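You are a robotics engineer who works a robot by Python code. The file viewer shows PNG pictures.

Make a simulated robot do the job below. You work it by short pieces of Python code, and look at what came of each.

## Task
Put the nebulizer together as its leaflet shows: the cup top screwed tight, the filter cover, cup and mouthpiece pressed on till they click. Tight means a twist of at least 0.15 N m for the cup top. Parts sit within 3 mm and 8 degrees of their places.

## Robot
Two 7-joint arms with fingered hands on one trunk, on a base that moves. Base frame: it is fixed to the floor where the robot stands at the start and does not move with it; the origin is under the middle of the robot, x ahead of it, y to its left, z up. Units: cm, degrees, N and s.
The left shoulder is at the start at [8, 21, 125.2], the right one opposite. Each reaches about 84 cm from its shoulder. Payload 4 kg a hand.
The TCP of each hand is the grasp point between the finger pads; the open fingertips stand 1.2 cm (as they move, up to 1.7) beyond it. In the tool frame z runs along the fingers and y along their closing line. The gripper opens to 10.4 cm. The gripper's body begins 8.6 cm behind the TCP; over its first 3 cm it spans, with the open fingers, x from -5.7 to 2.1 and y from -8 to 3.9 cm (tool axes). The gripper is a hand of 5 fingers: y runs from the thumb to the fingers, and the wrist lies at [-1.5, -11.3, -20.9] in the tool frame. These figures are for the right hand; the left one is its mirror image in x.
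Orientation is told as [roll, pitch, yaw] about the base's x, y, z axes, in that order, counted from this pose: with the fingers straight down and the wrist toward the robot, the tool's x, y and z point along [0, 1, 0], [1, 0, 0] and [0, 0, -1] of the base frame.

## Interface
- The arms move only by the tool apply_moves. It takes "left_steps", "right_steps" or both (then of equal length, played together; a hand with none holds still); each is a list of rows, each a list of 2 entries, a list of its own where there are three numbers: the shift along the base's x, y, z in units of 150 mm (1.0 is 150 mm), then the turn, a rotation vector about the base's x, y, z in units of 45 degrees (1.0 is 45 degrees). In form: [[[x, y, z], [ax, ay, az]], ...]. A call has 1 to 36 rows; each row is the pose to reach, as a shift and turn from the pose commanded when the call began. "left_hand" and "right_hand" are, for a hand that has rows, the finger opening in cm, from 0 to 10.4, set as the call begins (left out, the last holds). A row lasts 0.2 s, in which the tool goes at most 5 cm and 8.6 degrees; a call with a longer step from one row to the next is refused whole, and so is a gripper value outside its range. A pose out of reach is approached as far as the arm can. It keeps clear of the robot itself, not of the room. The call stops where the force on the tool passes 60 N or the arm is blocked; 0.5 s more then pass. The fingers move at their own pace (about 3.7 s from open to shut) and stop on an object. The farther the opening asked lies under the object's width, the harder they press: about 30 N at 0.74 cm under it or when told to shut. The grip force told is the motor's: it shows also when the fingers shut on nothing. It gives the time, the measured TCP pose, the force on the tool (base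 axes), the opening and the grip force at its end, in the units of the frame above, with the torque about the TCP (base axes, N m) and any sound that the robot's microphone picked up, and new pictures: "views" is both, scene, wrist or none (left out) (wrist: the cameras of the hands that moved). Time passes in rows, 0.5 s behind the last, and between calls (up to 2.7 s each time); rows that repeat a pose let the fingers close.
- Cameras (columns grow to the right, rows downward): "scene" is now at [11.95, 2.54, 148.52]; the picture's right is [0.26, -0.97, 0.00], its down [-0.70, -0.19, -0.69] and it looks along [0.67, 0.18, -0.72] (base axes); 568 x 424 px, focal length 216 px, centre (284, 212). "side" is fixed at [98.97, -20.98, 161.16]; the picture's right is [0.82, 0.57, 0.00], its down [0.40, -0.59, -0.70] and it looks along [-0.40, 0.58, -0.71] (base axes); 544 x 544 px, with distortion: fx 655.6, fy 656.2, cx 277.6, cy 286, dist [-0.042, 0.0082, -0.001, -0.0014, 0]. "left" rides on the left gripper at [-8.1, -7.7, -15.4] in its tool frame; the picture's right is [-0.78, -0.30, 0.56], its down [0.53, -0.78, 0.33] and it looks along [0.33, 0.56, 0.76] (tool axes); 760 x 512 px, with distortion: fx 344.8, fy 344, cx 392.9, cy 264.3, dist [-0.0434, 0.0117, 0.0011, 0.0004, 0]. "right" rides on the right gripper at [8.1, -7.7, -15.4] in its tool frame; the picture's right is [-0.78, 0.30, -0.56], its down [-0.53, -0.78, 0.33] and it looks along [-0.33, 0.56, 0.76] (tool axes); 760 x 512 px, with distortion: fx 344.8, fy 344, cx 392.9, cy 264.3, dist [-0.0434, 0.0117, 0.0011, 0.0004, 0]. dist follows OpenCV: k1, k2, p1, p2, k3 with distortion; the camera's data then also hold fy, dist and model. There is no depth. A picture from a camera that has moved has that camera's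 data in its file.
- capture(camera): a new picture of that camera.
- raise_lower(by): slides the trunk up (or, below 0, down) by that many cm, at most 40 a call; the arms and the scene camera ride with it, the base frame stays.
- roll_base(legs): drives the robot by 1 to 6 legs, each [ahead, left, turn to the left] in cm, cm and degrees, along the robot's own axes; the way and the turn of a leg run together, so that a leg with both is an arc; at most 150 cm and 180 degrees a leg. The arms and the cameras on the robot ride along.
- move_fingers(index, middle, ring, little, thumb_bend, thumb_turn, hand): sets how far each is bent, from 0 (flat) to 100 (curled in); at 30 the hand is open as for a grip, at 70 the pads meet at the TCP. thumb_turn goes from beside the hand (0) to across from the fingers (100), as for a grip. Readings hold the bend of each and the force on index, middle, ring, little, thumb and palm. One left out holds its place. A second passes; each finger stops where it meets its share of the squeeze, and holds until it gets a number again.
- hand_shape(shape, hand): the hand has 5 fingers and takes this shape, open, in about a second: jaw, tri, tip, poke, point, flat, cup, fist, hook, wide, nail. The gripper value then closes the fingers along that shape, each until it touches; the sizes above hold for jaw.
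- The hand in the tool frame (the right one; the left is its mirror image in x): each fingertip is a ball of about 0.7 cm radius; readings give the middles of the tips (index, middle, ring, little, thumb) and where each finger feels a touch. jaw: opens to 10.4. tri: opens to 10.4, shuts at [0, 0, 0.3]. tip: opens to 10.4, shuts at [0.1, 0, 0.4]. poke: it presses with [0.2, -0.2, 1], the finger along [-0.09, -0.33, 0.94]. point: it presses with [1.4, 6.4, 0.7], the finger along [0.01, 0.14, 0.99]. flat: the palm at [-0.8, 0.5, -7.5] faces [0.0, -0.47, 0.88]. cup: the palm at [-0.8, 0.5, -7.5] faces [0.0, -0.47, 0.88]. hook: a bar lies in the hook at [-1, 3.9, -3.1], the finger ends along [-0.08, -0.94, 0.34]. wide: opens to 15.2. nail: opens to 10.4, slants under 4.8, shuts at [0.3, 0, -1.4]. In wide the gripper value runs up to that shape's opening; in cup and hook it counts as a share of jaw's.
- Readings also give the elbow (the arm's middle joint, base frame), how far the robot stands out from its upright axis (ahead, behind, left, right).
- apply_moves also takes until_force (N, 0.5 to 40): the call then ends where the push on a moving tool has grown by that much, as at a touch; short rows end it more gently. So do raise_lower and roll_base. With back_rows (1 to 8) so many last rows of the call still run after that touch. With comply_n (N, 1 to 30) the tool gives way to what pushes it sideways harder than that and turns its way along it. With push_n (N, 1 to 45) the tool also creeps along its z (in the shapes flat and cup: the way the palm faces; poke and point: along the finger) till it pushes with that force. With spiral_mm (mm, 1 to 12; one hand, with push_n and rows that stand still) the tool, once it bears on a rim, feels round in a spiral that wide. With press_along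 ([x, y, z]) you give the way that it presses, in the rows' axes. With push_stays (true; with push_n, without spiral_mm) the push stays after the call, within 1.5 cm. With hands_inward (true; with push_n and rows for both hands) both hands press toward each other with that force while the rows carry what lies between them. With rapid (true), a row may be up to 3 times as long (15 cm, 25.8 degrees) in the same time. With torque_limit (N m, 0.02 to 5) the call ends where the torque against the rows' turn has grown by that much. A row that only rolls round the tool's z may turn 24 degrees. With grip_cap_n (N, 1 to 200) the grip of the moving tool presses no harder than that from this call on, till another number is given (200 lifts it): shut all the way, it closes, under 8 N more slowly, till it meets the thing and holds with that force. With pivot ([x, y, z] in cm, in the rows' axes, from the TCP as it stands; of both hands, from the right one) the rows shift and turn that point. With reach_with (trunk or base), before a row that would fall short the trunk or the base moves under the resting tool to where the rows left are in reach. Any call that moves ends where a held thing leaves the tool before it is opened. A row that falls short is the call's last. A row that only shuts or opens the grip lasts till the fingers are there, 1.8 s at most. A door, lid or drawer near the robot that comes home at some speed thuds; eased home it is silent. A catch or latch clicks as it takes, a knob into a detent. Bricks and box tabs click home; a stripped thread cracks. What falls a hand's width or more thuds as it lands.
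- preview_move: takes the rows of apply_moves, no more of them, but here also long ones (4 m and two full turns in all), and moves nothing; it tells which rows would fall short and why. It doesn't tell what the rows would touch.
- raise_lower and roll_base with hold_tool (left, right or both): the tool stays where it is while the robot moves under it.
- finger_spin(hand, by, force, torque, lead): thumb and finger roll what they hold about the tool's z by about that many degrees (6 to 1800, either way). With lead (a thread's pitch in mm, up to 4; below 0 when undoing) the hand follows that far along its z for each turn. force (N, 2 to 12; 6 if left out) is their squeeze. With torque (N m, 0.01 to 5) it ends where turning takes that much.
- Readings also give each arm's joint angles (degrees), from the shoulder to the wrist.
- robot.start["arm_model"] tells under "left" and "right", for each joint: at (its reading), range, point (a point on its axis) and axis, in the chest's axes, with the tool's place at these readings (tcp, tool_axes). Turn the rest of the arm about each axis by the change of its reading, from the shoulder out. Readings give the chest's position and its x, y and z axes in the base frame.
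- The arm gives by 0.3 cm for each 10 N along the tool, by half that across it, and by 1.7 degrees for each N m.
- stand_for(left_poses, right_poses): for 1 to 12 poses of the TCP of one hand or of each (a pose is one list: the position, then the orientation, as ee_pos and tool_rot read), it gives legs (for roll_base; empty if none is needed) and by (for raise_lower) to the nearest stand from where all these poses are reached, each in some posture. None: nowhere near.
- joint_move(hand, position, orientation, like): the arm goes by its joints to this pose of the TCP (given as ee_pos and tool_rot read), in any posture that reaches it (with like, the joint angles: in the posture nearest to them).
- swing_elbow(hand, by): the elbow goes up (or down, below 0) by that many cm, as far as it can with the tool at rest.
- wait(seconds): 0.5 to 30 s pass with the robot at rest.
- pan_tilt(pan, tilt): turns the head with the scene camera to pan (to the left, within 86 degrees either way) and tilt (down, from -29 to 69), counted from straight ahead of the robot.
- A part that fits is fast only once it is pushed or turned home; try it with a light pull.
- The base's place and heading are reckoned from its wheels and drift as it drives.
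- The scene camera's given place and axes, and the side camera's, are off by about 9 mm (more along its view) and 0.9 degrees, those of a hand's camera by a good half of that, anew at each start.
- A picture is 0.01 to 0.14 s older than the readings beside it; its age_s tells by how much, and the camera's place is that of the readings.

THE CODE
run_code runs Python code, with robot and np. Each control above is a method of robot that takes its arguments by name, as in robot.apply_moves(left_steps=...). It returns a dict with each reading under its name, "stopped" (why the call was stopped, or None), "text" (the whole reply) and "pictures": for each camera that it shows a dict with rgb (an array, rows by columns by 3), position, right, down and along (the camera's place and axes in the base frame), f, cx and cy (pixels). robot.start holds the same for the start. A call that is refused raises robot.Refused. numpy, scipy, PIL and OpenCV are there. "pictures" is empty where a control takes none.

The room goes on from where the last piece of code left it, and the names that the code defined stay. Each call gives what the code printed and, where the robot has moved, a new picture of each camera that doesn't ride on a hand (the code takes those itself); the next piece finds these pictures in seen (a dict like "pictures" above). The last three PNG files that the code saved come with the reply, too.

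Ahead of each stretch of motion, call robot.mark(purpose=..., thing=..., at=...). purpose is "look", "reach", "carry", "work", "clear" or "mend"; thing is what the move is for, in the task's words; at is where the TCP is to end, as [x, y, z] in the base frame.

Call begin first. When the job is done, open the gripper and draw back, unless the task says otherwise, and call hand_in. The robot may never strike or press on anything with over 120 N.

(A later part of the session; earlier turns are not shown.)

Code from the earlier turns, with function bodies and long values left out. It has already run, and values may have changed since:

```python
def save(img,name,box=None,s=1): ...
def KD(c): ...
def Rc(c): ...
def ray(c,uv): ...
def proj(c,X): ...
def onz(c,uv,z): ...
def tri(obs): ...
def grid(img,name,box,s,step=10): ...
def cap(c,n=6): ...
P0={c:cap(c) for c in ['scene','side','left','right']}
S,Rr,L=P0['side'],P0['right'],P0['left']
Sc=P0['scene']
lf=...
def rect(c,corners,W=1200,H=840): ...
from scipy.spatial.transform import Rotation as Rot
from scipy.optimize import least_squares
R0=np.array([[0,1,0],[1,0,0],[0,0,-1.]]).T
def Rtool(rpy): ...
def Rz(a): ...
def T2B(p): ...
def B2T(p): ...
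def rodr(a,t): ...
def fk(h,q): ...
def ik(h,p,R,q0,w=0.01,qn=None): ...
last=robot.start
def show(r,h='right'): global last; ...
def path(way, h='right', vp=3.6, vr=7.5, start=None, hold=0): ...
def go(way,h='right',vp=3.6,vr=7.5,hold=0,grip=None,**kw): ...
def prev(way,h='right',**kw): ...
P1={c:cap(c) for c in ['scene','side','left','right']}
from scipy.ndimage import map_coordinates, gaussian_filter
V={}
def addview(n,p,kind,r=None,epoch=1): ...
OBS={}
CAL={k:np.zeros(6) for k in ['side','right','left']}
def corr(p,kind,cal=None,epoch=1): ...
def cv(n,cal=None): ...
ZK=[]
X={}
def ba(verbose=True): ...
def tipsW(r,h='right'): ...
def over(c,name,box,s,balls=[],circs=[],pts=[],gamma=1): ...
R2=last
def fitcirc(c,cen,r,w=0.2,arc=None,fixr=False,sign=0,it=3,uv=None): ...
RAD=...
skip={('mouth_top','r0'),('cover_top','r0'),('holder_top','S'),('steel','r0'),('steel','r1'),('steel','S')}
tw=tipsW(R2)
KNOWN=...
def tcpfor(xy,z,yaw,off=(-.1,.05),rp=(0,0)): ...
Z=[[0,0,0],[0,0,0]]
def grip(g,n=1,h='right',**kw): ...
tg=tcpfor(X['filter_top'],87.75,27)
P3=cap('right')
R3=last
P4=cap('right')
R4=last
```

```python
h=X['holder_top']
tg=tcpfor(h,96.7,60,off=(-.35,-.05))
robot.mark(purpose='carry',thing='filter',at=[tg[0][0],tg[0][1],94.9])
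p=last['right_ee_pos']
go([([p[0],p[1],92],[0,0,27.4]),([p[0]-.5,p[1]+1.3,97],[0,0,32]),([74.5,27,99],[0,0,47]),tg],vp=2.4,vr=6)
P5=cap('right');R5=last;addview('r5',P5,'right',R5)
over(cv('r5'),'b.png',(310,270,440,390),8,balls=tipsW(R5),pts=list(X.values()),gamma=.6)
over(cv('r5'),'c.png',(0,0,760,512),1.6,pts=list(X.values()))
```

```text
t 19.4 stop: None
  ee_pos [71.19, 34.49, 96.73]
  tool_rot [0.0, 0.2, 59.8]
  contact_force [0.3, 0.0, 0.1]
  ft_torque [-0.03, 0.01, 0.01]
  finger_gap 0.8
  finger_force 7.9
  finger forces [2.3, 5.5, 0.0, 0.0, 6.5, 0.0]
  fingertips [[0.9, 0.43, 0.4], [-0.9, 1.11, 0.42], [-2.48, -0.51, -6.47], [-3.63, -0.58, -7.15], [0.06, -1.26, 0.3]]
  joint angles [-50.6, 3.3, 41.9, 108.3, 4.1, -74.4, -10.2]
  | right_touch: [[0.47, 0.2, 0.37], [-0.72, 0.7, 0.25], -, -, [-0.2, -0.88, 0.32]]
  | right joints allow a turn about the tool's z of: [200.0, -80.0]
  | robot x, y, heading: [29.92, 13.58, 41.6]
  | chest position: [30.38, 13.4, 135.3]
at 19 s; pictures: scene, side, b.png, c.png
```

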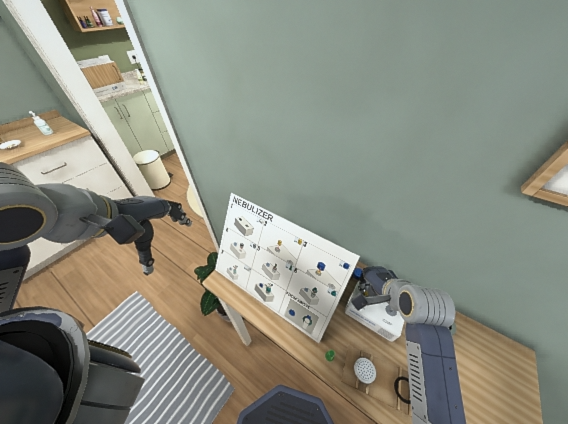

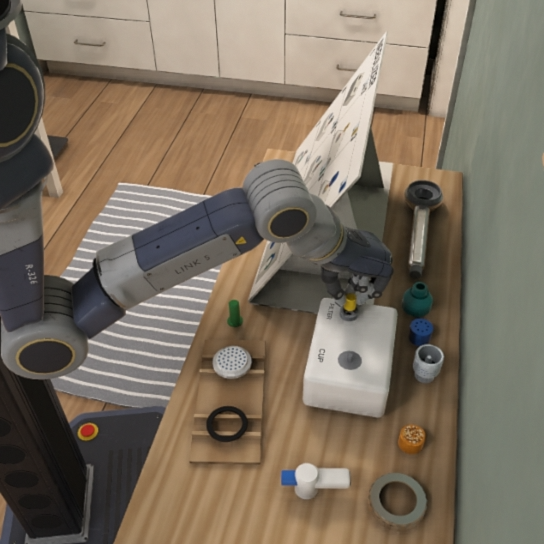

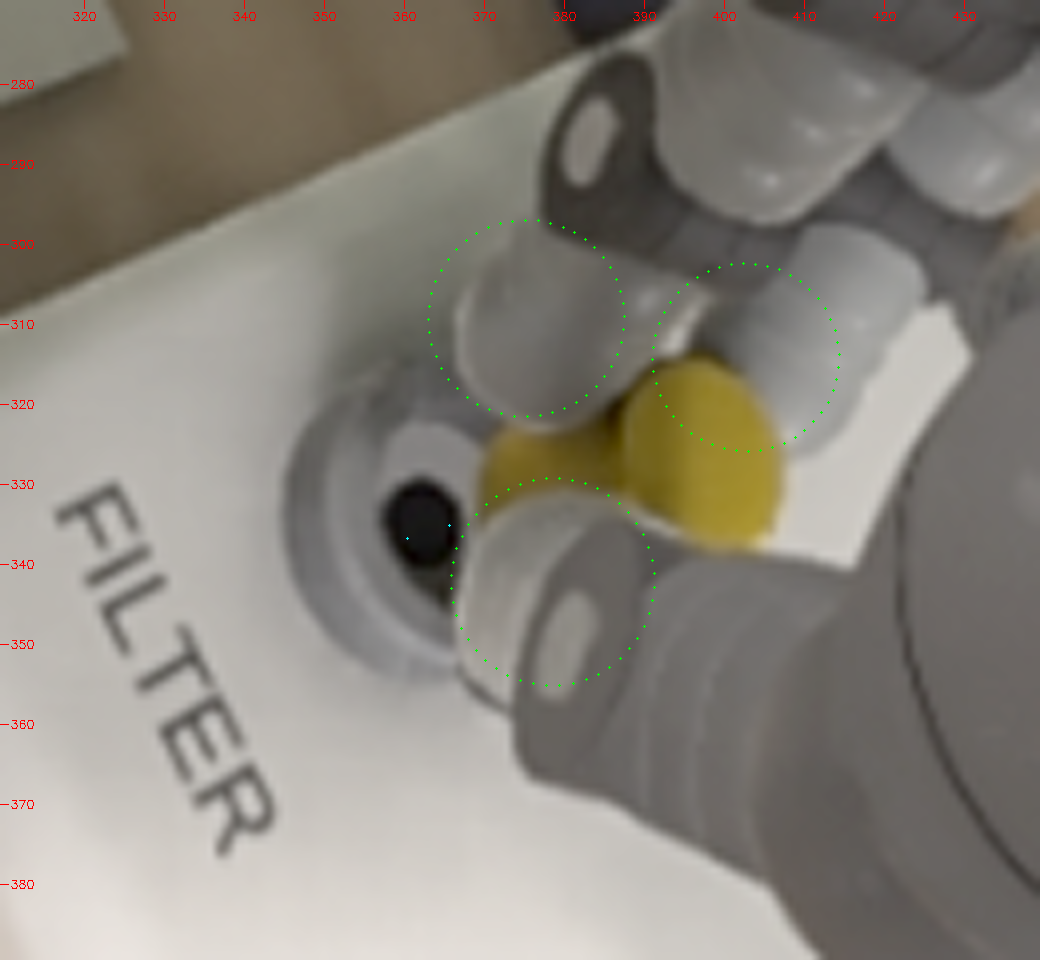

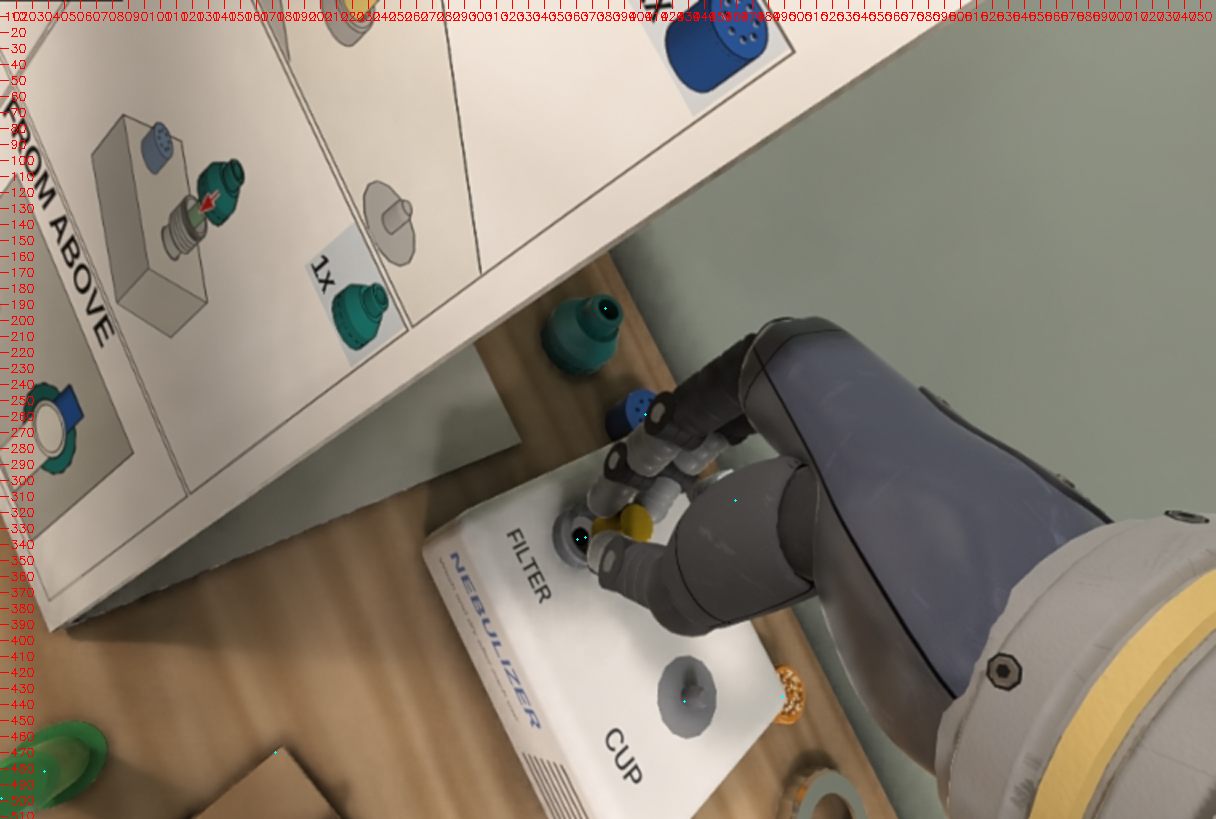

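```python
def cv(n,cal=None):
    cal=cal or CAL;v=V[n];c=corr(v['p'],v['kind'],cal,v['epoch'])
    if n in cal:
        e=cal[n];t=np.array(v['r'][v['kind']+'_ee_pos']);Q=Rot.from_rotvec(np.radians(e[3:])).as_matrix()
        c['position']=Q@(c['position']-t)+t+e[:3];c['right'],c['down'],c['along']=Rc(c)@Q.T
    return c
def pose(n,cal=None):
    cal=cal or CAL;v=V[n];e=cal.get(n,np.zeros(6));h=v['kind']
    return np.array(v['r'][h+'_ee_pos'])+e[:3],Rot.from_rotvec(np.radians(e[3:])).as_matrix()@Rtool(v['r'][h+'_tool_rot'])
TIPS=[('S',(269.5,329.8),'r1',4,1.3),('S',(380.5,360.3),'r1',3,1.8),('r1',(353,434),'r1',4,3.5),('r1',(409,244),'r1',0,3),('r1',(450,268),'r1',2,3),
('S',(306.6,410),'r2',4,.8),('r2',(388.8,283.6),'r2',0,1.4),('r2',(410.5,296.3),'r2',1,1.4),('r2',(373.3,365.5),'r2',4,1.6),('r4',(378,311.3),'r4',0,1.4),('r4',(380.5,344),'r4',4,1.8),('r5',(378,311),'r5',0,1.4),('r5',(380,343.5),'r5',4,1.8)]
def ba(verbose=True,only=None):
    names=[k for k in OBS if len(OBS[k])>1]
    vs=[n for n in V if V[n]['kind']!='side' and any(n in OBS[k] for k in names)]
    keys=['side','right','left']+vs
    x0=np.r_[CAL['odo'],np.concatenate([CAL.get(k,np.zeros(6)) for k in keys]),np.concatenate([X[k] if k in X else tri([(cv(n),uv) for n,uv in OBS[k].items()])[0] for k in names])]
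    m=3+6*len(keys)
    def un(x): return dict(odo=x[:3],**dict(zip(keys,x[3:m].reshape(-1,6)))),dict(zip(names,x[m:].reshape(-1,3)))
    sig=np.r_[[.4,.4,.4],[.8,.8,.9,.7,.7,.7],[.3,.3,.5,.35,.35,.35]*2,[.05,.05,.05,.13,.13,.13]*len(vs)]
    def f(x,rep=False):
        cal,pts=un(x);res=[x[:m]/sig];cs={}
        for n in V:
            c=cs[n]=cv(n,cal);ks=[k for k in names if n in OBS[k]]
            if ks:
                e=np.atleast_2d(proj(c,[pts[k] for k in ks]))-np.array([OBS[k][n] for k in ks])
                res.append(e.ravel()/(0.7 if V[n]['epoch']==0 else 0.25 if n=='S' else 0.4))
                if rep: print(n,'rms',np.sqrt((e**2).mean()).round(2),{k:ee.round(1).tolist() for k,ee in zip(ks,e) if abs(ee).max()>.8},cal[n].round(2) if n in cal else '')
        for (n,uv,pv,i,s) in TIPS:
            t,R=pose(pv,cal);e=proj(cs[n],t+R@V[pv]['r']['right_fingertips'][i])-uv;res.append(e/s)
        for k,z,s in ZK: res.append([(pts[k][2]-z)/s])
        for a,b in COAX: res.append((pts[a][:2]-pts[b][:2])/.02)
        return np.concatenate(res)
    s=least_squares(f,x0,loss='soft_l1',f_scale=2,max_nfev=25)
    cal,pts=un(s.x);CAL.update(cal);X.update(pts)
    if verbose:
        f(s.x,True)
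        for k in ['side','right']: print(k,cal[k].round(2))
        print({k:pts[k].round(2).tolist() for k in names if only is None or k in only})
COAX=[('hole','holder_top'),('baffle_top','baffle_bot')]
RAD.update(filter_top=(.76,-1),cupdisc=(1.52,1),holder_top=(.83,1),cup_rim=(1.53,1),mouth_top=(1.27,-1),cover_top=(1.63,0),neck_top=(.62,1),hole=(.35,1),orange=(1.55,0))
def auto(n,ks,**kw):
    for k in ks:
        r,sg=RAD[k];c=cv(n);cen,rr,md,ok=fitcirc(c,X[k],r,sign=sg,w=.25,**kw);uv=proj(c,cen)
        good=md<0.03 and ok>.7 and abs(rr-r)<.08
        print(k,n,'r',round(rr,2),'med',round(md,3),round(ok,2),'d',(cen-X[k])[:2].round(2),good)
        if good: OBS[k][n]=tuple(uv)
auto('r3',['filter_top','cupdisc','holder_top','orange','cup_rim'])
auto('r5',['cupdisc','hole','neck_top'])
OBS['board1']['r5']=(282/1.6-.2,746/1.6-.2)
ba()
S5=corr(cap('side'),'side')
t,R=pose('r5');ft=t+R@[-.35,-.05,0.02]
cir=[(ft,.75),(ft-[0,0,1.7],.75),(X['holder_top'],.83),(X['holder_top'],1.25)]
over(S5,'a.png',(325,275,375,325),18,circs=cir,gamma=.7)
over(cv('r5'),'b.png',(335,295,425,365),12,circs=cir,gamma=.6)
print(ft)
```

```text
filter_top r3 r 0.79 med 0.011 1.0 d [ 0.14 -0.05] True
cupdisc r3 r 1.55 med 0.008 1.0 d [ 0.09 -0.05] True
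holder_top r3 r 0.84 med 0.009 0.97 d [ 0.11 -0.01] True
orange r3 r 1.51 med 0.034 1.0 d [ 0.09 -0.1 ] False
cup_rim r3 r 1.57 med 0.008 1.0 d [ 0.11 -0.15] True
cupdisc r5 r 1.56 med 0.008 1.0 d [0.23 0.14] True
hole r5 r 0.35 med 0.007 1.0 d [0.16 0.1 ] True
neck_top r5 r 0.64 med 0.015 1.0 d [ 0.18 -0.01] True
S rms 0.14 {} 
r0 rms 0.49 {'baffle_top': [-0.8, -0.6], 'mouth_top': [0.4, -1.0], 'steel': [0.3, 1.0]} [ 0.   -0.    0.   -0.02  0.01  0.02]
l0 rms 0.52 {'mouth_top': [-0.6, -1.5]} [-0.01  0.    0.   -0.02  0.01 -0.02]
r1 rms 0.28 {'board1': [-1.0, -0.2]} [ 0.01  0.03 -0.02  0.04  0.03 -0.05]
r2 rms 0.49 {'cup_rim': [0.8, 1.3]} [ 0.05 -0.01  0.03 -0.04 -0.04 -0.11]
r3 rms 0.28 {} [ 0.    0.03 -0.01  0.04  0.01  0.05]
r5 rms 0.22 {} [-0.04 -0.06 -0.01  0.02  0.04  0.02]
side [-1.85 -0.42  0.34  0.52 -0.37 -0.22]
right [ 0.19  0.08 -0.85  0.21  0.11 -0.96]
{'filter_top': [77.47, 19.48, 87.87], 'cupdisc': [75.56, 27.45, 92.97], 'holder_top': [71.45, 34.36, 93.71], 'cup_rim': [83.43, 36.23, 90.46], 'baffle_top': [55.21, 29.12, 90.06], 'baffle_bot': [55.21, 29.12, 86.16], 'mouth_top': [78.7, 12.18, 89.85], 'ring': [65.81, 13.28, 87.69], 'steel': [88.98, 16.69, 87.13], 'shower': [60.39, 21.66, 88.51], 'board1': [61.43, 28.23, 86.55], 'board2': [72.18, 11.6, 86.56], 'orange': [86.66, 25.05, 87.99], 'cover_top': [79.78, 42.13, 88.2], 'neck_top': [76.61, 47.64, 90.2], 'hole': [71.44, 34.37, 93.0]}
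[71.42320471 34.21545834 96.70384258]
at 19 s; pictures: a.png, b.png
```

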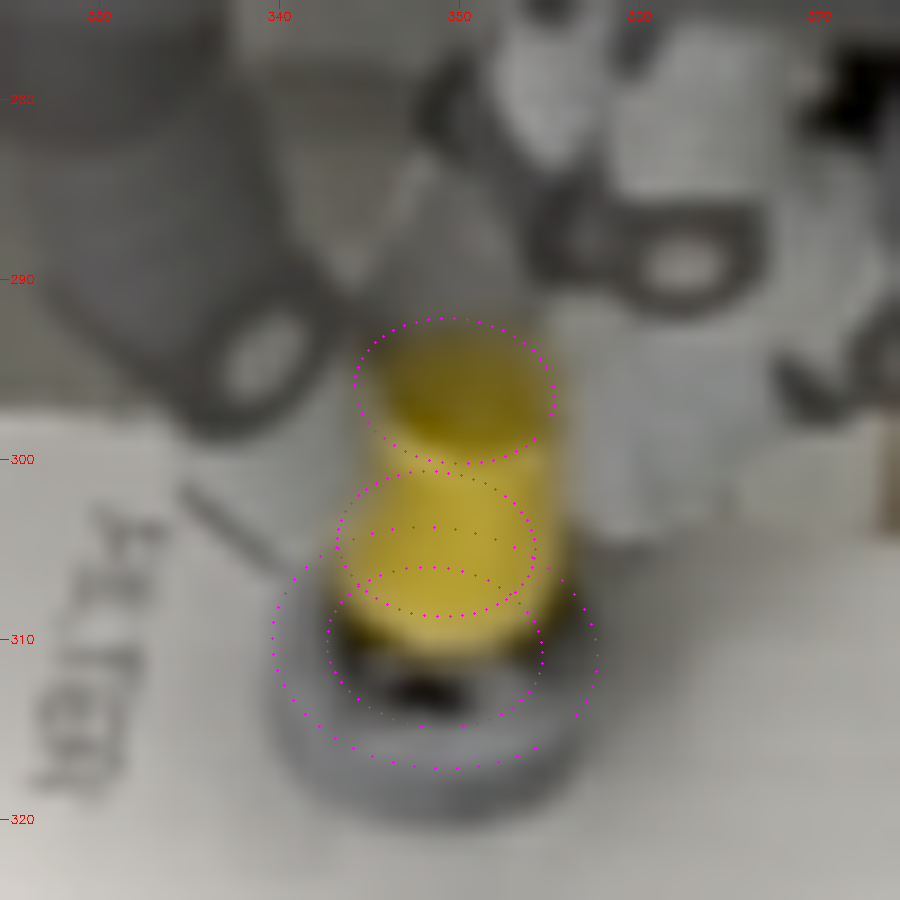

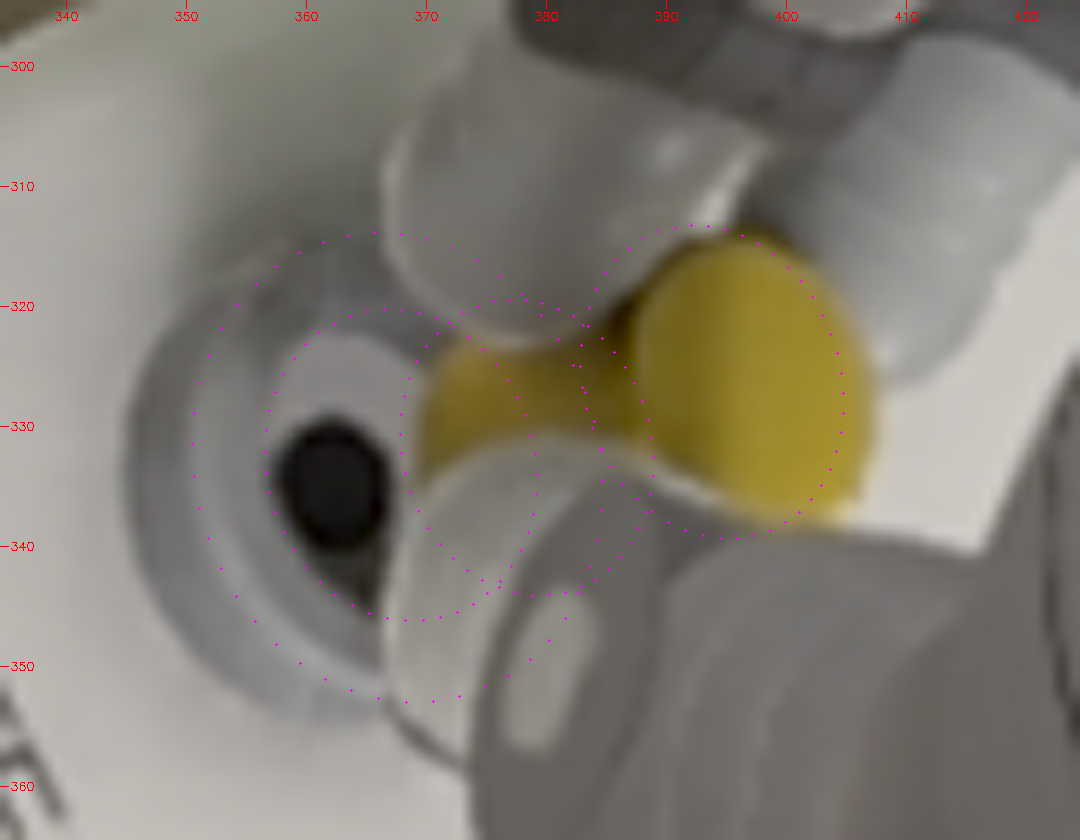

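```python
def axis(a,b): v=np.array([np.tan(np.radians(a)),np.tan(np.radians(b)),1]);return v/np.linalg.norm(v)
def cylfit(obs,x0,fixz=None):
    # obs: (cam, uv, h, r) on circle at height h along axis; h None: silhouette of the wall
    def f(x):
        n=axis(x[3],x[4]);res=[]
        for c,uv,h,r in obs:
            o,d=ray(c,uv)
            if h is None:
                m=np.cross(d,n);res.append(abs((o-x[:3])@m)/np.linalg.norm(m)-r)
            else:
                cen=x[:3]+h*n;p=o+d*((cen-o)@n)/(d@n);res.append(np.linalg.norm(p-cen)-r)
        res+= [x[3]*.002,x[4]*.002]
        if fixz: res.append((x[2]-fixz[0])*.04/fixz[1])
        return np.array(res)
    s=least_squares(f,list(x0)+[0,0]);sd=.04*np.sqrt(np.diag(np.linalg.inv(s.jac.T@s.jac)))
    print('fit',s.x.round(2),'sd',sd.round(2),'res',s.fun.round(2));return s.x
c5=cv('r5')
ob=[(S5,uv,0,.72) for uv in [(350.6,299.5),(347.3,298.1),(354.2,298.4),(350.6,292.3)]]+[(S5,uv,-1.7,.79) for uv in [(349.5,310.8),(344.5,309),(354.5,308.7)]]+[(S5,uv,None,.8) for uv in [(343.2,306.2),(355.9,304.5),(356.2,297)]]
ob+=[(c5,uv,0,.74) for uv in [(395.8,313.8),(405.3,322),(407.5,330.3),(405.3,337),(387.2,323.7),(388.9,332)]]+[(c5,uv,-1.7,.74) for uv in [(369.5,330.3),(370.8,324.9),(372.8,322.4),(369.8,334.5)]]
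x=cylfit(ob,ft);print('bottom',x[:3]-1.7*axis(*x[3:]))
print(tri([(S5,(350.6,295.5)),(c5,(397.3,326.5))]),tri([(S5,(349.5,306.8)),(c5,(379.3,332))]))
```

```text
fit [71.58 34.23 96.72  1.02  5.41] sd [0.02 0.02 0.02 0.84 1.14] res [-0.12 -0.1  -0.17  0.12  0.23  0.2   0.11 -0.03  0.09 -0.08 -0.02 -0.02
  0.05  0.09 -0.12 -0.05  0.06  0.1   0.11  0.05  0.    0.01]
bottom [71.54563257 34.07247242 95.03017369]
(array([71.52, 34.18, 96.91]), [0.03, 0.03]) (array([71.61, 34.2 , 94.74]), [0.04, 0.04])
at 19 s; pictures: none, as the robot has not moved
```

```python
for H in (1.8,1.9,2.0):
    ob=[(S5,uv,0,.66) for uv in [(350.6,299.5),(347.3,298.1),(354.2,298.4)]]+[(S5,uv,-H+.05,.77) for uv in [(349.5,310.6),(344.6,308.9),(354.4,308.6)]]+[(S5,uv,None,.8) for uv in [(343.2,306.2),(355.9,304.5),(356.2,297)]]
    ob+=[(c5,uv,-.03,.74) for uv in [(395.8,313.8),(405.3,322),(407.5,330.3),(405.3,337)]]+[(c5,uv,0,.66) for uv in [(387.4,323.7),(389.1,332)]]+[(c5,uv,-H+.05,.77) for uv in [(369.5,330.3),(370.8,324.9),(372.8,322.4),(369.8,334.5)]]
    x=cylfit(ob,ft);print('bottom',x[:3]-H*axis(*x[3:]))
a=np.hstack([p['rgb'][300:355,355:420] for p in (P3,P4,P5)])
save((255*(a/255.)**.6).astype(np.uint8),'a.png',None,8)
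a=np.hstack([S['rgb'][415:455,308:348],S5['rgb'][282:322,330:370]])
save((255*(a/255.)**.7).astype(np.uint8),'b.png',None,16)
```

```text
fit [71.57 34.21 96.71 -0.35  5.19] sd [0.02 0.02 0.02 0.84 1.15] res [-0.08 -0.07 -0.11  0.13  0.13  0.05  0.    0.06 -0.07  0.02  0.01  0.06
  0.08 -0.06 -0.01  0.03  0.09  0.1   0.01 -0.    0.01]
bottom [71.5848962  34.04928771 94.92161732]
fit [71.56 34.2  96.77 -0.88  4.05] sd [0.02 0.02 0.02 0.79 1.06] res [-0.04 -0.06 -0.07  0.08  0.09  0.03  0.02  0.06 -0.05  0.01 -0.02  0.03
  0.07 -0.04 -0.    0.01  0.06  0.09 -0.02 -0.    0.01]
bottom [71.58928557 34.06582986 94.87110515]
fit [71.55 34.18 96.82 -1.41  2.81] sd [0.02 0.02 0.02 0.75 0.99] res [-0.01 -0.06 -0.03  0.03  0.06  0.01  0.03  0.06 -0.03  0.   -0.05  0.
  0.05 -0.02  0.   -0.02  0.04  0.07 -0.05 -0.    0.01]
bottom [71.59559255 34.0861595  94.81948689]
at 19 s; pictures: a.png, b.png
```

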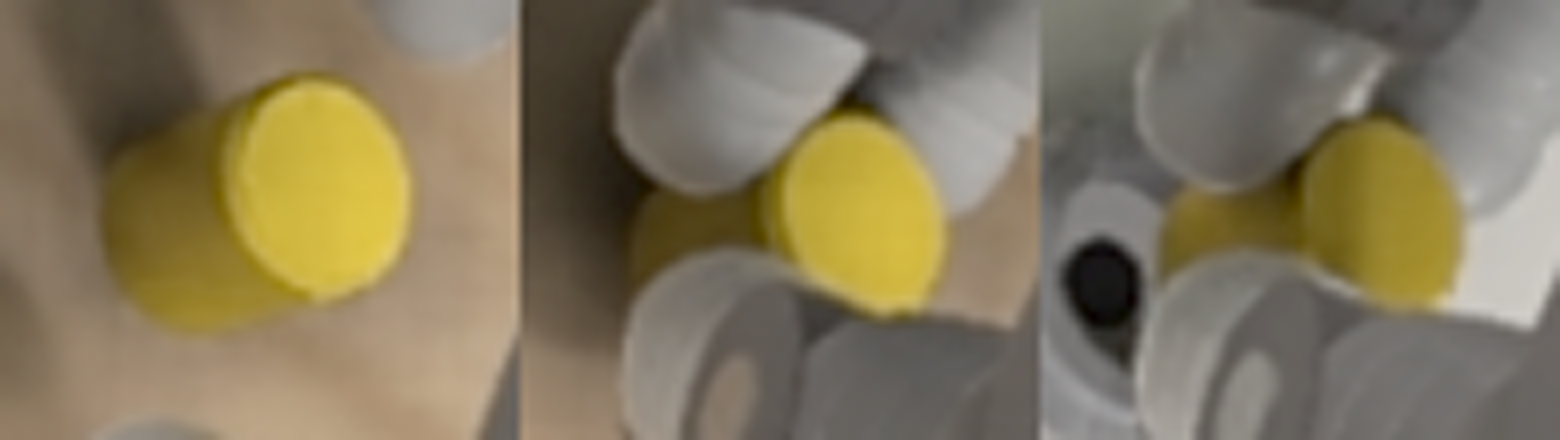

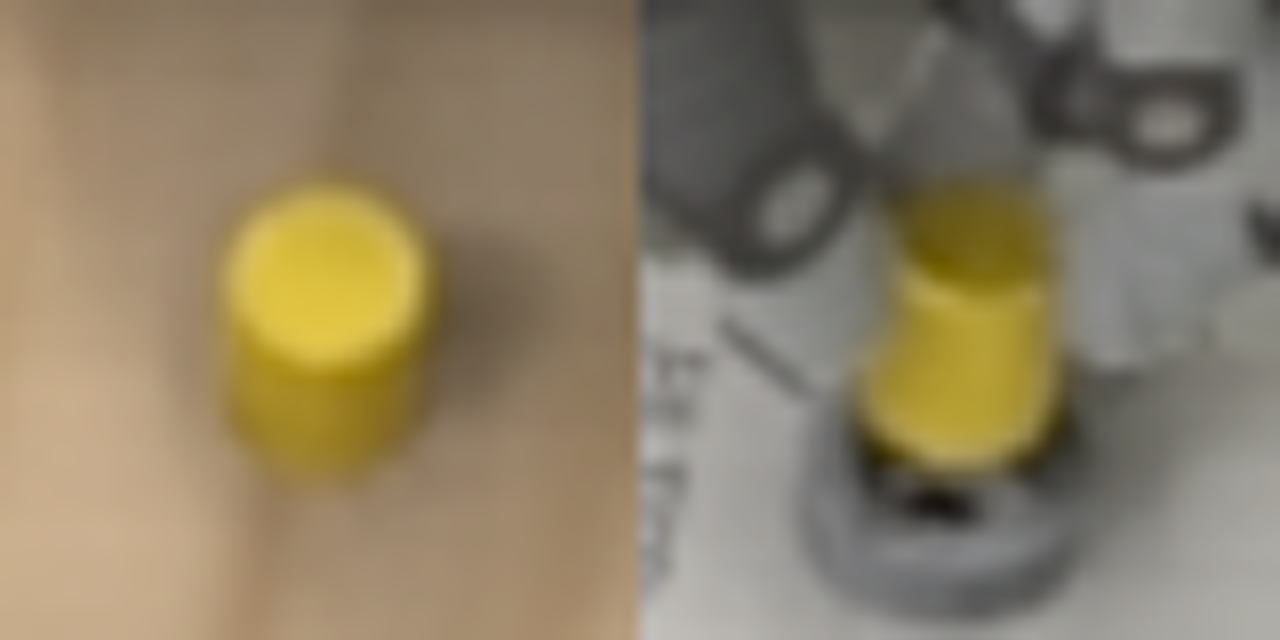

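```python
def rel(steps,about=None,h='right',g=None,**kw):
    # steps: list of (shift cm, rotvec deg) of the point 'about' (offset from TCP, base axes)
    a=np.zeros(3) if about is None else np.array(about,float);rows=[]
    for d,rv in steps:
        Q=Rot.from_rotvec(np.radians(rv)).as_matrix()
        rows.append([((np.array(d)+a-Q@a)/15).tolist(),(np.array(rv)/45.).tolist()])
    kw[h+'_steps']=rows
    if g is not None: kw[h+'_hand']=g
    r=robot.apply_moves(**kw);show(r,h);return r
ab=np.array([71.59,34.07,94.87])-pose('r5')[0]
d=np.array([-.14,.29,0]);rv=np.array([3.5,.5,0])
st=[(d*.4+[0,0,-.2],rv*.4),(d*.8+[0,0,-.5],rv*.8)]+[(d+[0,0,-z],rv) for z in (.75,.95,1.1,1.25,1.4,1.55,1.7,1.8)]
rel(st,ab,until_force=2.5)
P6=cap('right');R6=last;addview('r6',P6,'right',R6);S6=corr(cap('side'),'side')
cir=[(X['holder_top'],.83),(X['holder_top'],1.25),(X['hole']+[0,0,1.9],.75)]
over(S6,'a.png',(325,275,375,325),18,circs=cir,gamma=.7)
over(cv('r6'),'b.png',(335,295,425,365),12,circs=cir,gamma=.6)
```

```text
t 21.8 stop: None
  ee_pos [71.01, 34.56, 94.92]
  tool_rot [2.2, -2.8, 59.8]
  contact_force [0.0, -0.1, 0.5]
  ft_torque [0.02, -0.03, -0.03]
  finger_gap 0.72
  finger_force 5.4
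  finger forces [1.6, 5.6, 0.0, 0.0, 5.6, 0.1]
  fingertips [[0.84, 0.38, 0.39], [-0.93, 1.14, 0.33], [-2.52, -0.36, -6.48], [-3.63, -0.58, -7.15], [-0.04, -1.3, 0.32]]
  joint angles [-50.9, -1.6, 41.3, 106.9, 9.0, -66.4, -8.3]
  | right_touch: [[0.38, 0.22, 0.43], [-0.85, 0.67, 0.37], -, -, [-0.2, -0.75, 0.27]]
  | right joints allow a turn about the tool's z of: [210.0, -90.0]
  | robot x, y, heading: [29.92, 13.58, 41.6]
  | chest position: [30.37, 13.4, 135.3]
at 22 s; pictures: scene, side, a.png, b.png
```

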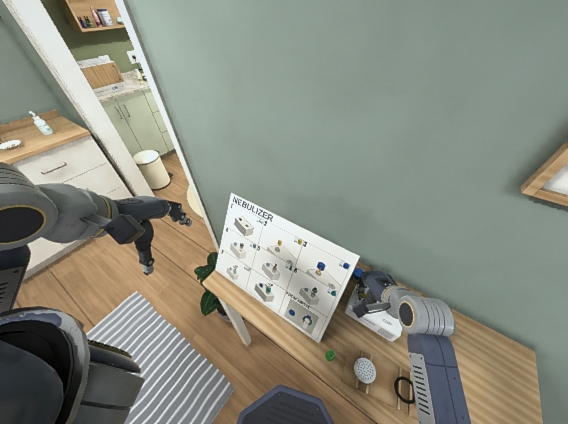

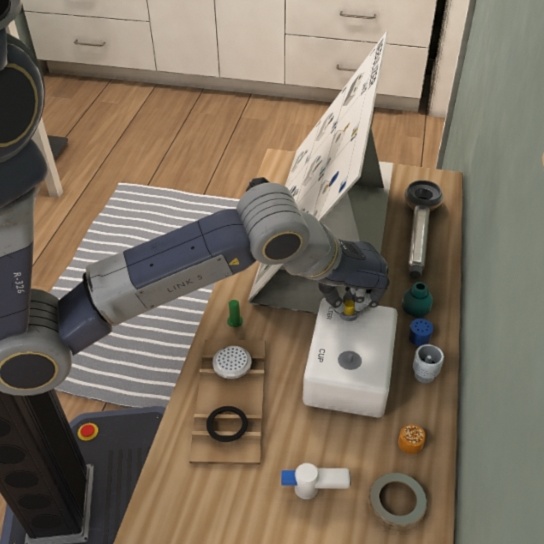

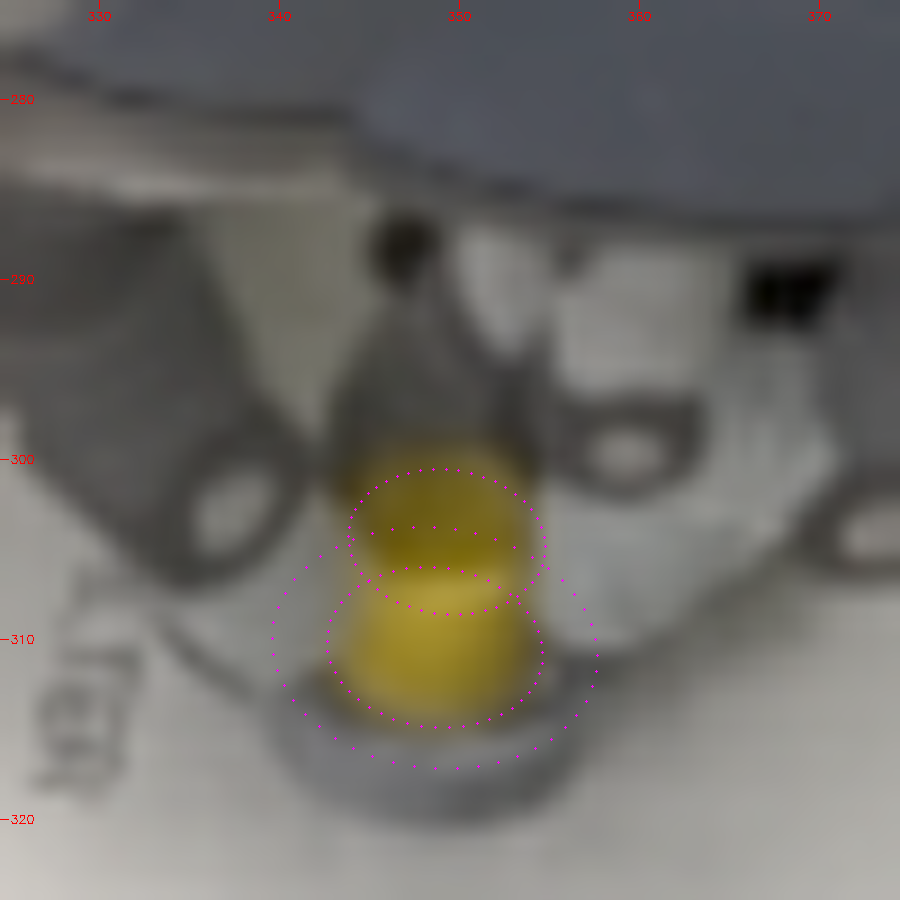

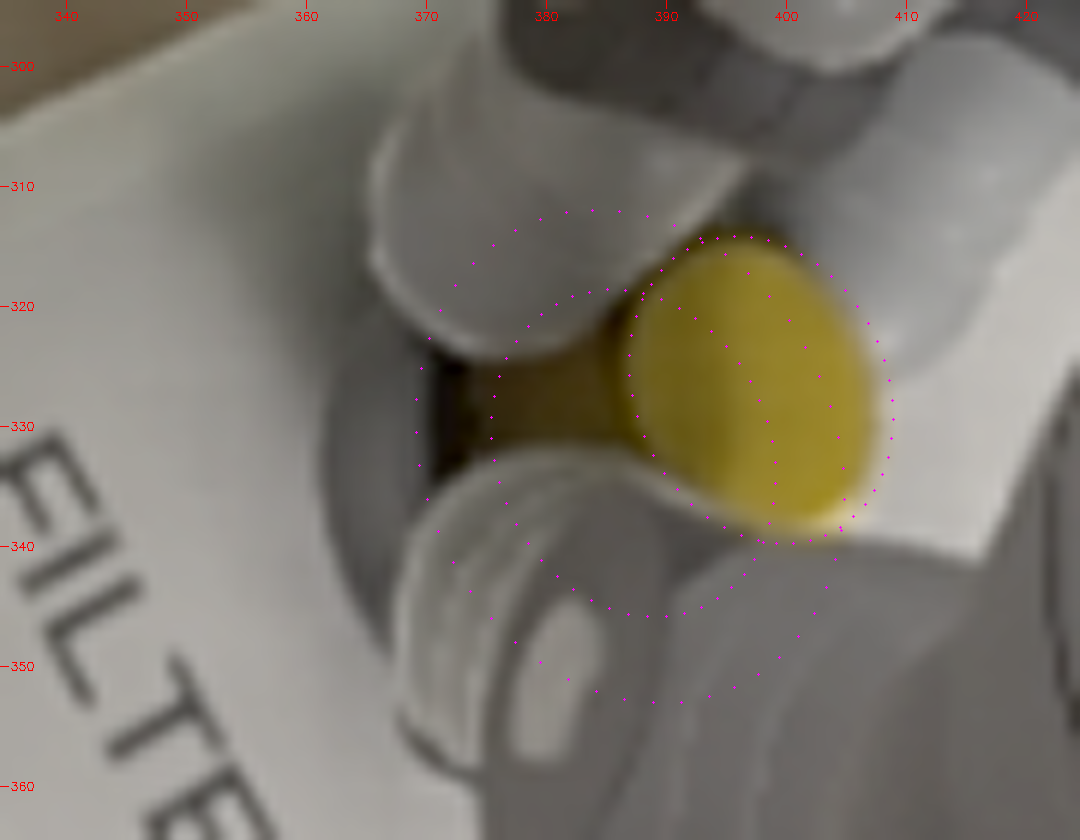

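```python
cS=cv('S');c1=cv('r1');c5=cv('r5');cl=cv('l0')
TR=tri([(cS,lf['TR'][0][1]),(cl,lf['TR'][1][1])])[0];BR=tri([(cS,lf['BR'][0][1]),(cl,lf['BR'][1][1]),(c5,(50/1.6,630/1.6))])[0]
TL=onz(cS,lf['TL'][0][1],TR[2])
print('leaflet',B2T(TR).round(1),B2T(BR).round(1),B2T(TL).round(1))
print('strut foot',B2T(onz(cS,(369.5,281),86.3)).round(1),'plate corner',B2T(onz(c5,(521/1.6,441/1.6),86.3)).round(1))
for n,uv in dict(back1=(180,180.5),back2=(285,253),left1=(140,180.3),left2=(70,237.5),right1=(285,281),right2=(245,339.5)).items(): print(n,B2T(onz(c1,uv,92.85)).round(2))
print('wall edge',B2T(onz(cS,(463,172),86.05)).round(1),B2T(onz(cS,(454,543),86.05)).round(1))
for k in X: print(k,B2T(X[k]).round(2))
def spheres(p,rpy,g=4.5):
    a=g/2+.7
    L=[([8.6,-8.5,-16.5],2.4,'cam'),([5,-8.5,-16.5],1.3,'arm'),([-1.5,-11.3,-20.9],5.5,'wrist'),([-1.5,-7,-15.3],4.5,'flange'),([0,-3,-10],2.6,'palm'),([0.5,2,-7.5],2,'knuckle'),([.7,a+1.3,-3.3],1.1,'idx'),([.7,a,.4],.7,'idxtip'),([-1,a,.4],.7,'midtip'),([-1,a+1.3,-3.3],1.1,'mid'),([0,-a,.3],.7,'thtip'),([0,-a-1.3,-2.3],1.1,'th'),([0,-4,-7],2,'thbase'),([-4,1,-4],2.2,'curl'),([-4,-3,-10],2.2,'heel')]
    R=Rtool(rpy);return [(np.array(p)+R@np.array(c),r,n) for c,r,n in L]
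def dleaf(p):
    a=BR-TR;b=TL-TR;s=np.clip((p-TR)@a/(a@a),0,1);t=np.clip((p-TR)@b/(b@b),0,1);return np.linalg.norm(p-TR-s*a-t*b)
def clear(way,start=None,g=4.5,**kw):
    p0,r0=start if start else (last['right_ee_pos'],last['right_tool_rot'])
    rows=path(way,start=start,**kw);best={'leaf':(99,),'wall':(99,)}
    for i,(d,rv) in enumerate(rows):
        p=np.array(p0)+15*np.array(d);R=Rot.from_rotvec(np.radians(45*np.array(rv))).as_matrix()@Rtool(r0)
        rpy=Rot.from_matrix(R@R0.T).as_euler('xyz',degrees=True)
        for c,r,n in spheres(p,rpy,g):
            best['leaf']=min(best['leaf'],(round(dleaf(c)-r,1),n,i));best['wall']=min(best['wall'],(round(96.5-B2T(c)[0]-r,1),n,i))
    print(len(rows),best)
cvr=X['cover_top'];tg=tcpfor(cvr,91.5,87,off=(-.12,0))
p=last['right_ee_pos']
way=[([p[0],p[1],97.5],[2,-2,62]),([75,37,99],[0,0,78]),([tg[0][0]-.2,tg[0][1]-.3,96.5],[0,0,87]),tg]
clear(way+[tcpfor(cvr,87.8,87)]);prev(way+[tcpfor(cvr,87.8,87)])
```

```text
leaflet [ 78.4   9.9 112.4] [63.3  9.9 86.5] [ 78.3  51.4 112.4]
strut foot [81.4 18.2 86.3] plate corner [82.4  9.9 86.3]
back1 [85.75  5.2  92.85]
back2 [85.66 -6.04 92.85]
left1 [83.6   7.32 92.85]
left2 [76.66  7.33 92.85]
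right1 [83.17 -7.54 92.85]
right2 [76.65 -7.43 92.85]
wall edge [96.1 51.6 86. ] [ 95.6 -22.4  86.1]
filter_top [ 79.03 -11.65  87.87]
cupdisc [80.32 -3.56 92.97]
holder_top [79.16  4.4  93.71]
cup_rim [90.94  1.54 90.46]
baffle_top [62.15  5.78 90.06]
baffle_bot [62.15  5.78 86.16]
mouth_top [ 77.37 -18.86  89.85]
ring [ 65.88 -12.91  87.69]
steel [ 88.59 -18.63  87.13]
shower [64.08 -3.1  88.51]
board1 [67.56  2.58 86.55]
board2 [ 71.13 -16.91  86.56]
orange [ 89.65 -10.02  87.99]
cover_top [89.83  8.4  88.2 ]
neck_top [89.01 14.69 90.2 ]
hole [79.15  4.41 93.  ]
9 {'leaf': (np.float64(3.1), 'cam', 5), 'wall': (np.float64(0.5), 'curl', 6)}
9 every row is in reach
right fingertips at the last pose, as now bent (base frame): [[78.7, 42.6, 87.5], [80.5, 43.2, 87.6], [82.1, 41.7, 94.4], [83.2, 41.4, 95.0], [79.5, 40.9, 87.6]]
at 22 s; pictures: scene, side
```

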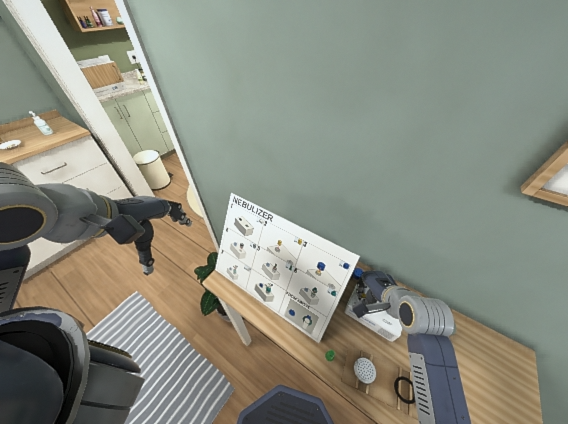

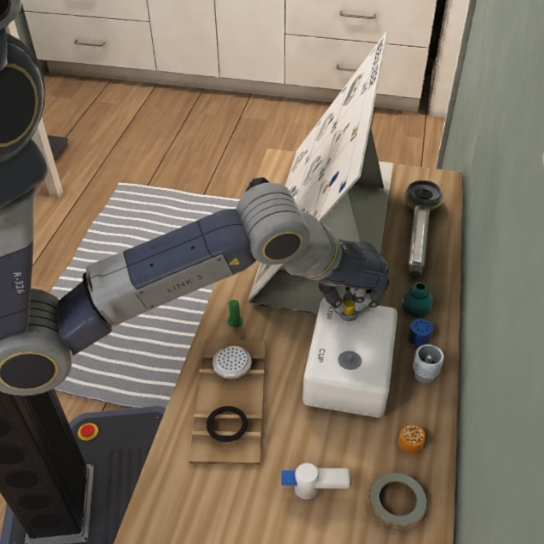

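```python
grid(P0['left']['rgb'],'a.png',(360,20,700,400),3,20)
grid(P0['right']['rgb'],'b.png',(330,0,760,320),3,20)
grid(P0['side']['rgb'],'c.png',(380,0,544,260),4,20)
for uv in [(600/2.5,674/2.5),(780/2.5,659/2.5),(420/2.5,700/2.5)]: print(B2T(onz(Sc,uv,0)).round(1))
fr=tri([(Sc,(700/2.5,154/2.5)),(P1['scene'],(521,192)),(cv('r0'),(984/1.5,53/1.5))]);print(fr,B2T(fr[0]))
```

```text
[97.9 20.   0. ]
[ 95.8 -35.3   0. ]
[96.2 72.2  0. ]
(array([ 52.74,  15.24, 141.53]), [1.81, 11.83, 10.15]) [ 54.55750205  -6.10280015 141.53      ]
at 22 s; pictures: a.png, b.png, c.png
```

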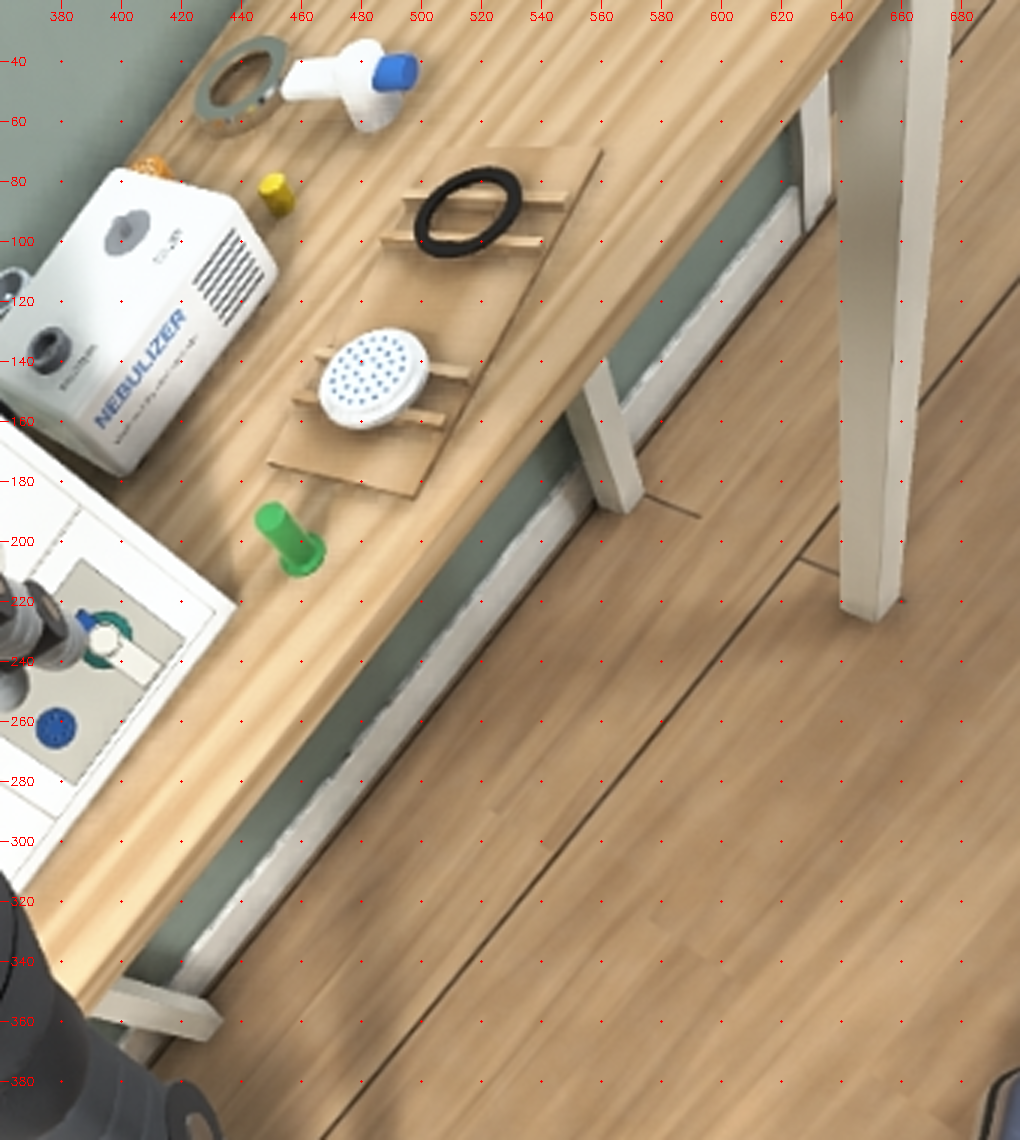

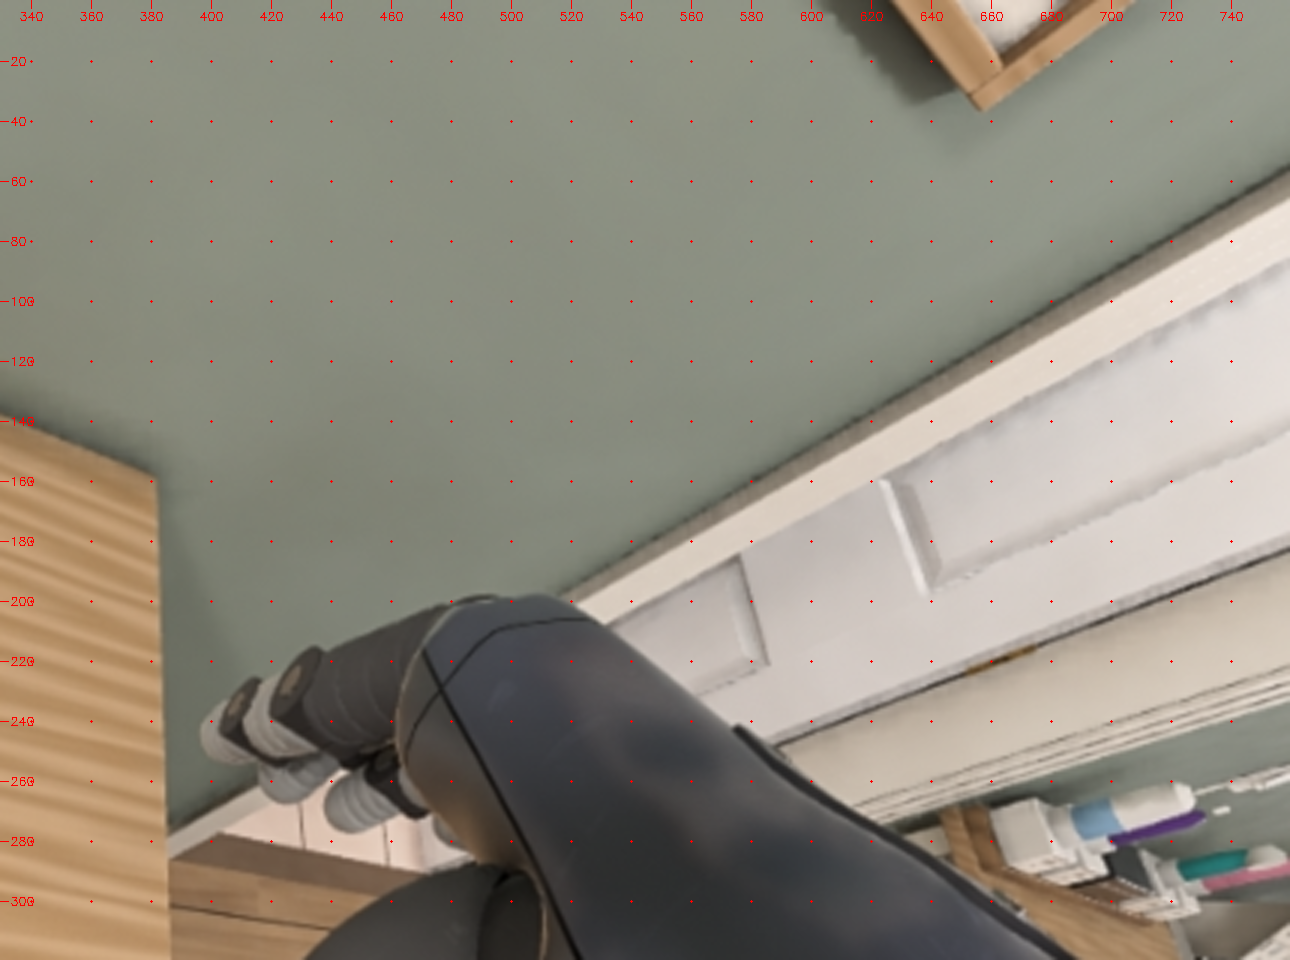

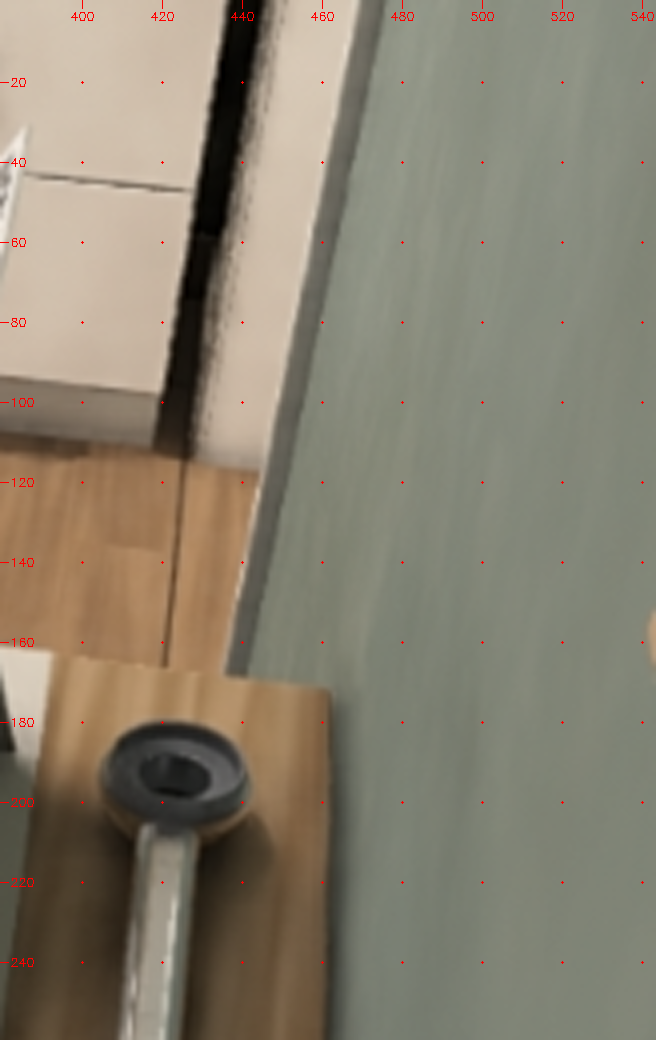

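```python
for uv in [(626,100),(575,167),(540,212),(480,289),(432,350)]: print('skirt foot',B2T(onz(cl,uv,0)).round(1))
print('leg',B2T(onz(cl,(568.5,191.3),0)).round(1),B2T(onz(cl,(559,188),0)).round(1),'front leg',B2T(onz(cl,(651.5,227),0)).round(1))
print('table front',B2T(onz(cS,(267,149),86.05)).round(1),B2T(onz(cS,(113,543),86.05)).round(1))
fr=tri([(Sc,(700/2.5,154/2.5)),(P1['scene'],(521,192))]);print(fr,B2T(fr[0]))
for n,uv in [('r1',(0,-2)),('r1',(400,282)),('r2',(440,196))]: print('back edge',B2T(onz(cv(n),uv,86.05)).round(1))
```

```text
skirt foot [ 94.5 -78.7   0. ]
skirt foot [ 93.9 -46.6   0. ]
skirt foot [ 93.7 -24.6   0. ]
skirt foot [93.3 13.8  0. ]
skirt foot [93.  45.5  0. ]
leg [ 89.7 -36.7   0. ] [ 93.7 -36.4   0. ] front leg [ 58.9 -36.8   0. ]
table front [57.4 51.4 86. ] [ 56.7 -30.3  86.1]
(array([ 89.47,  24.33, 132.74]), [0.38, 0.38]) [ 91.97018968 -11.76069767 132.74      ]
back edge [95.  31.2 86. ]
back edge [ 95.8 -21.7  86. ]
back edge [ 98.7 -14.6  86. ]
at 22 s; pictures: none, as the robot has not moved
```

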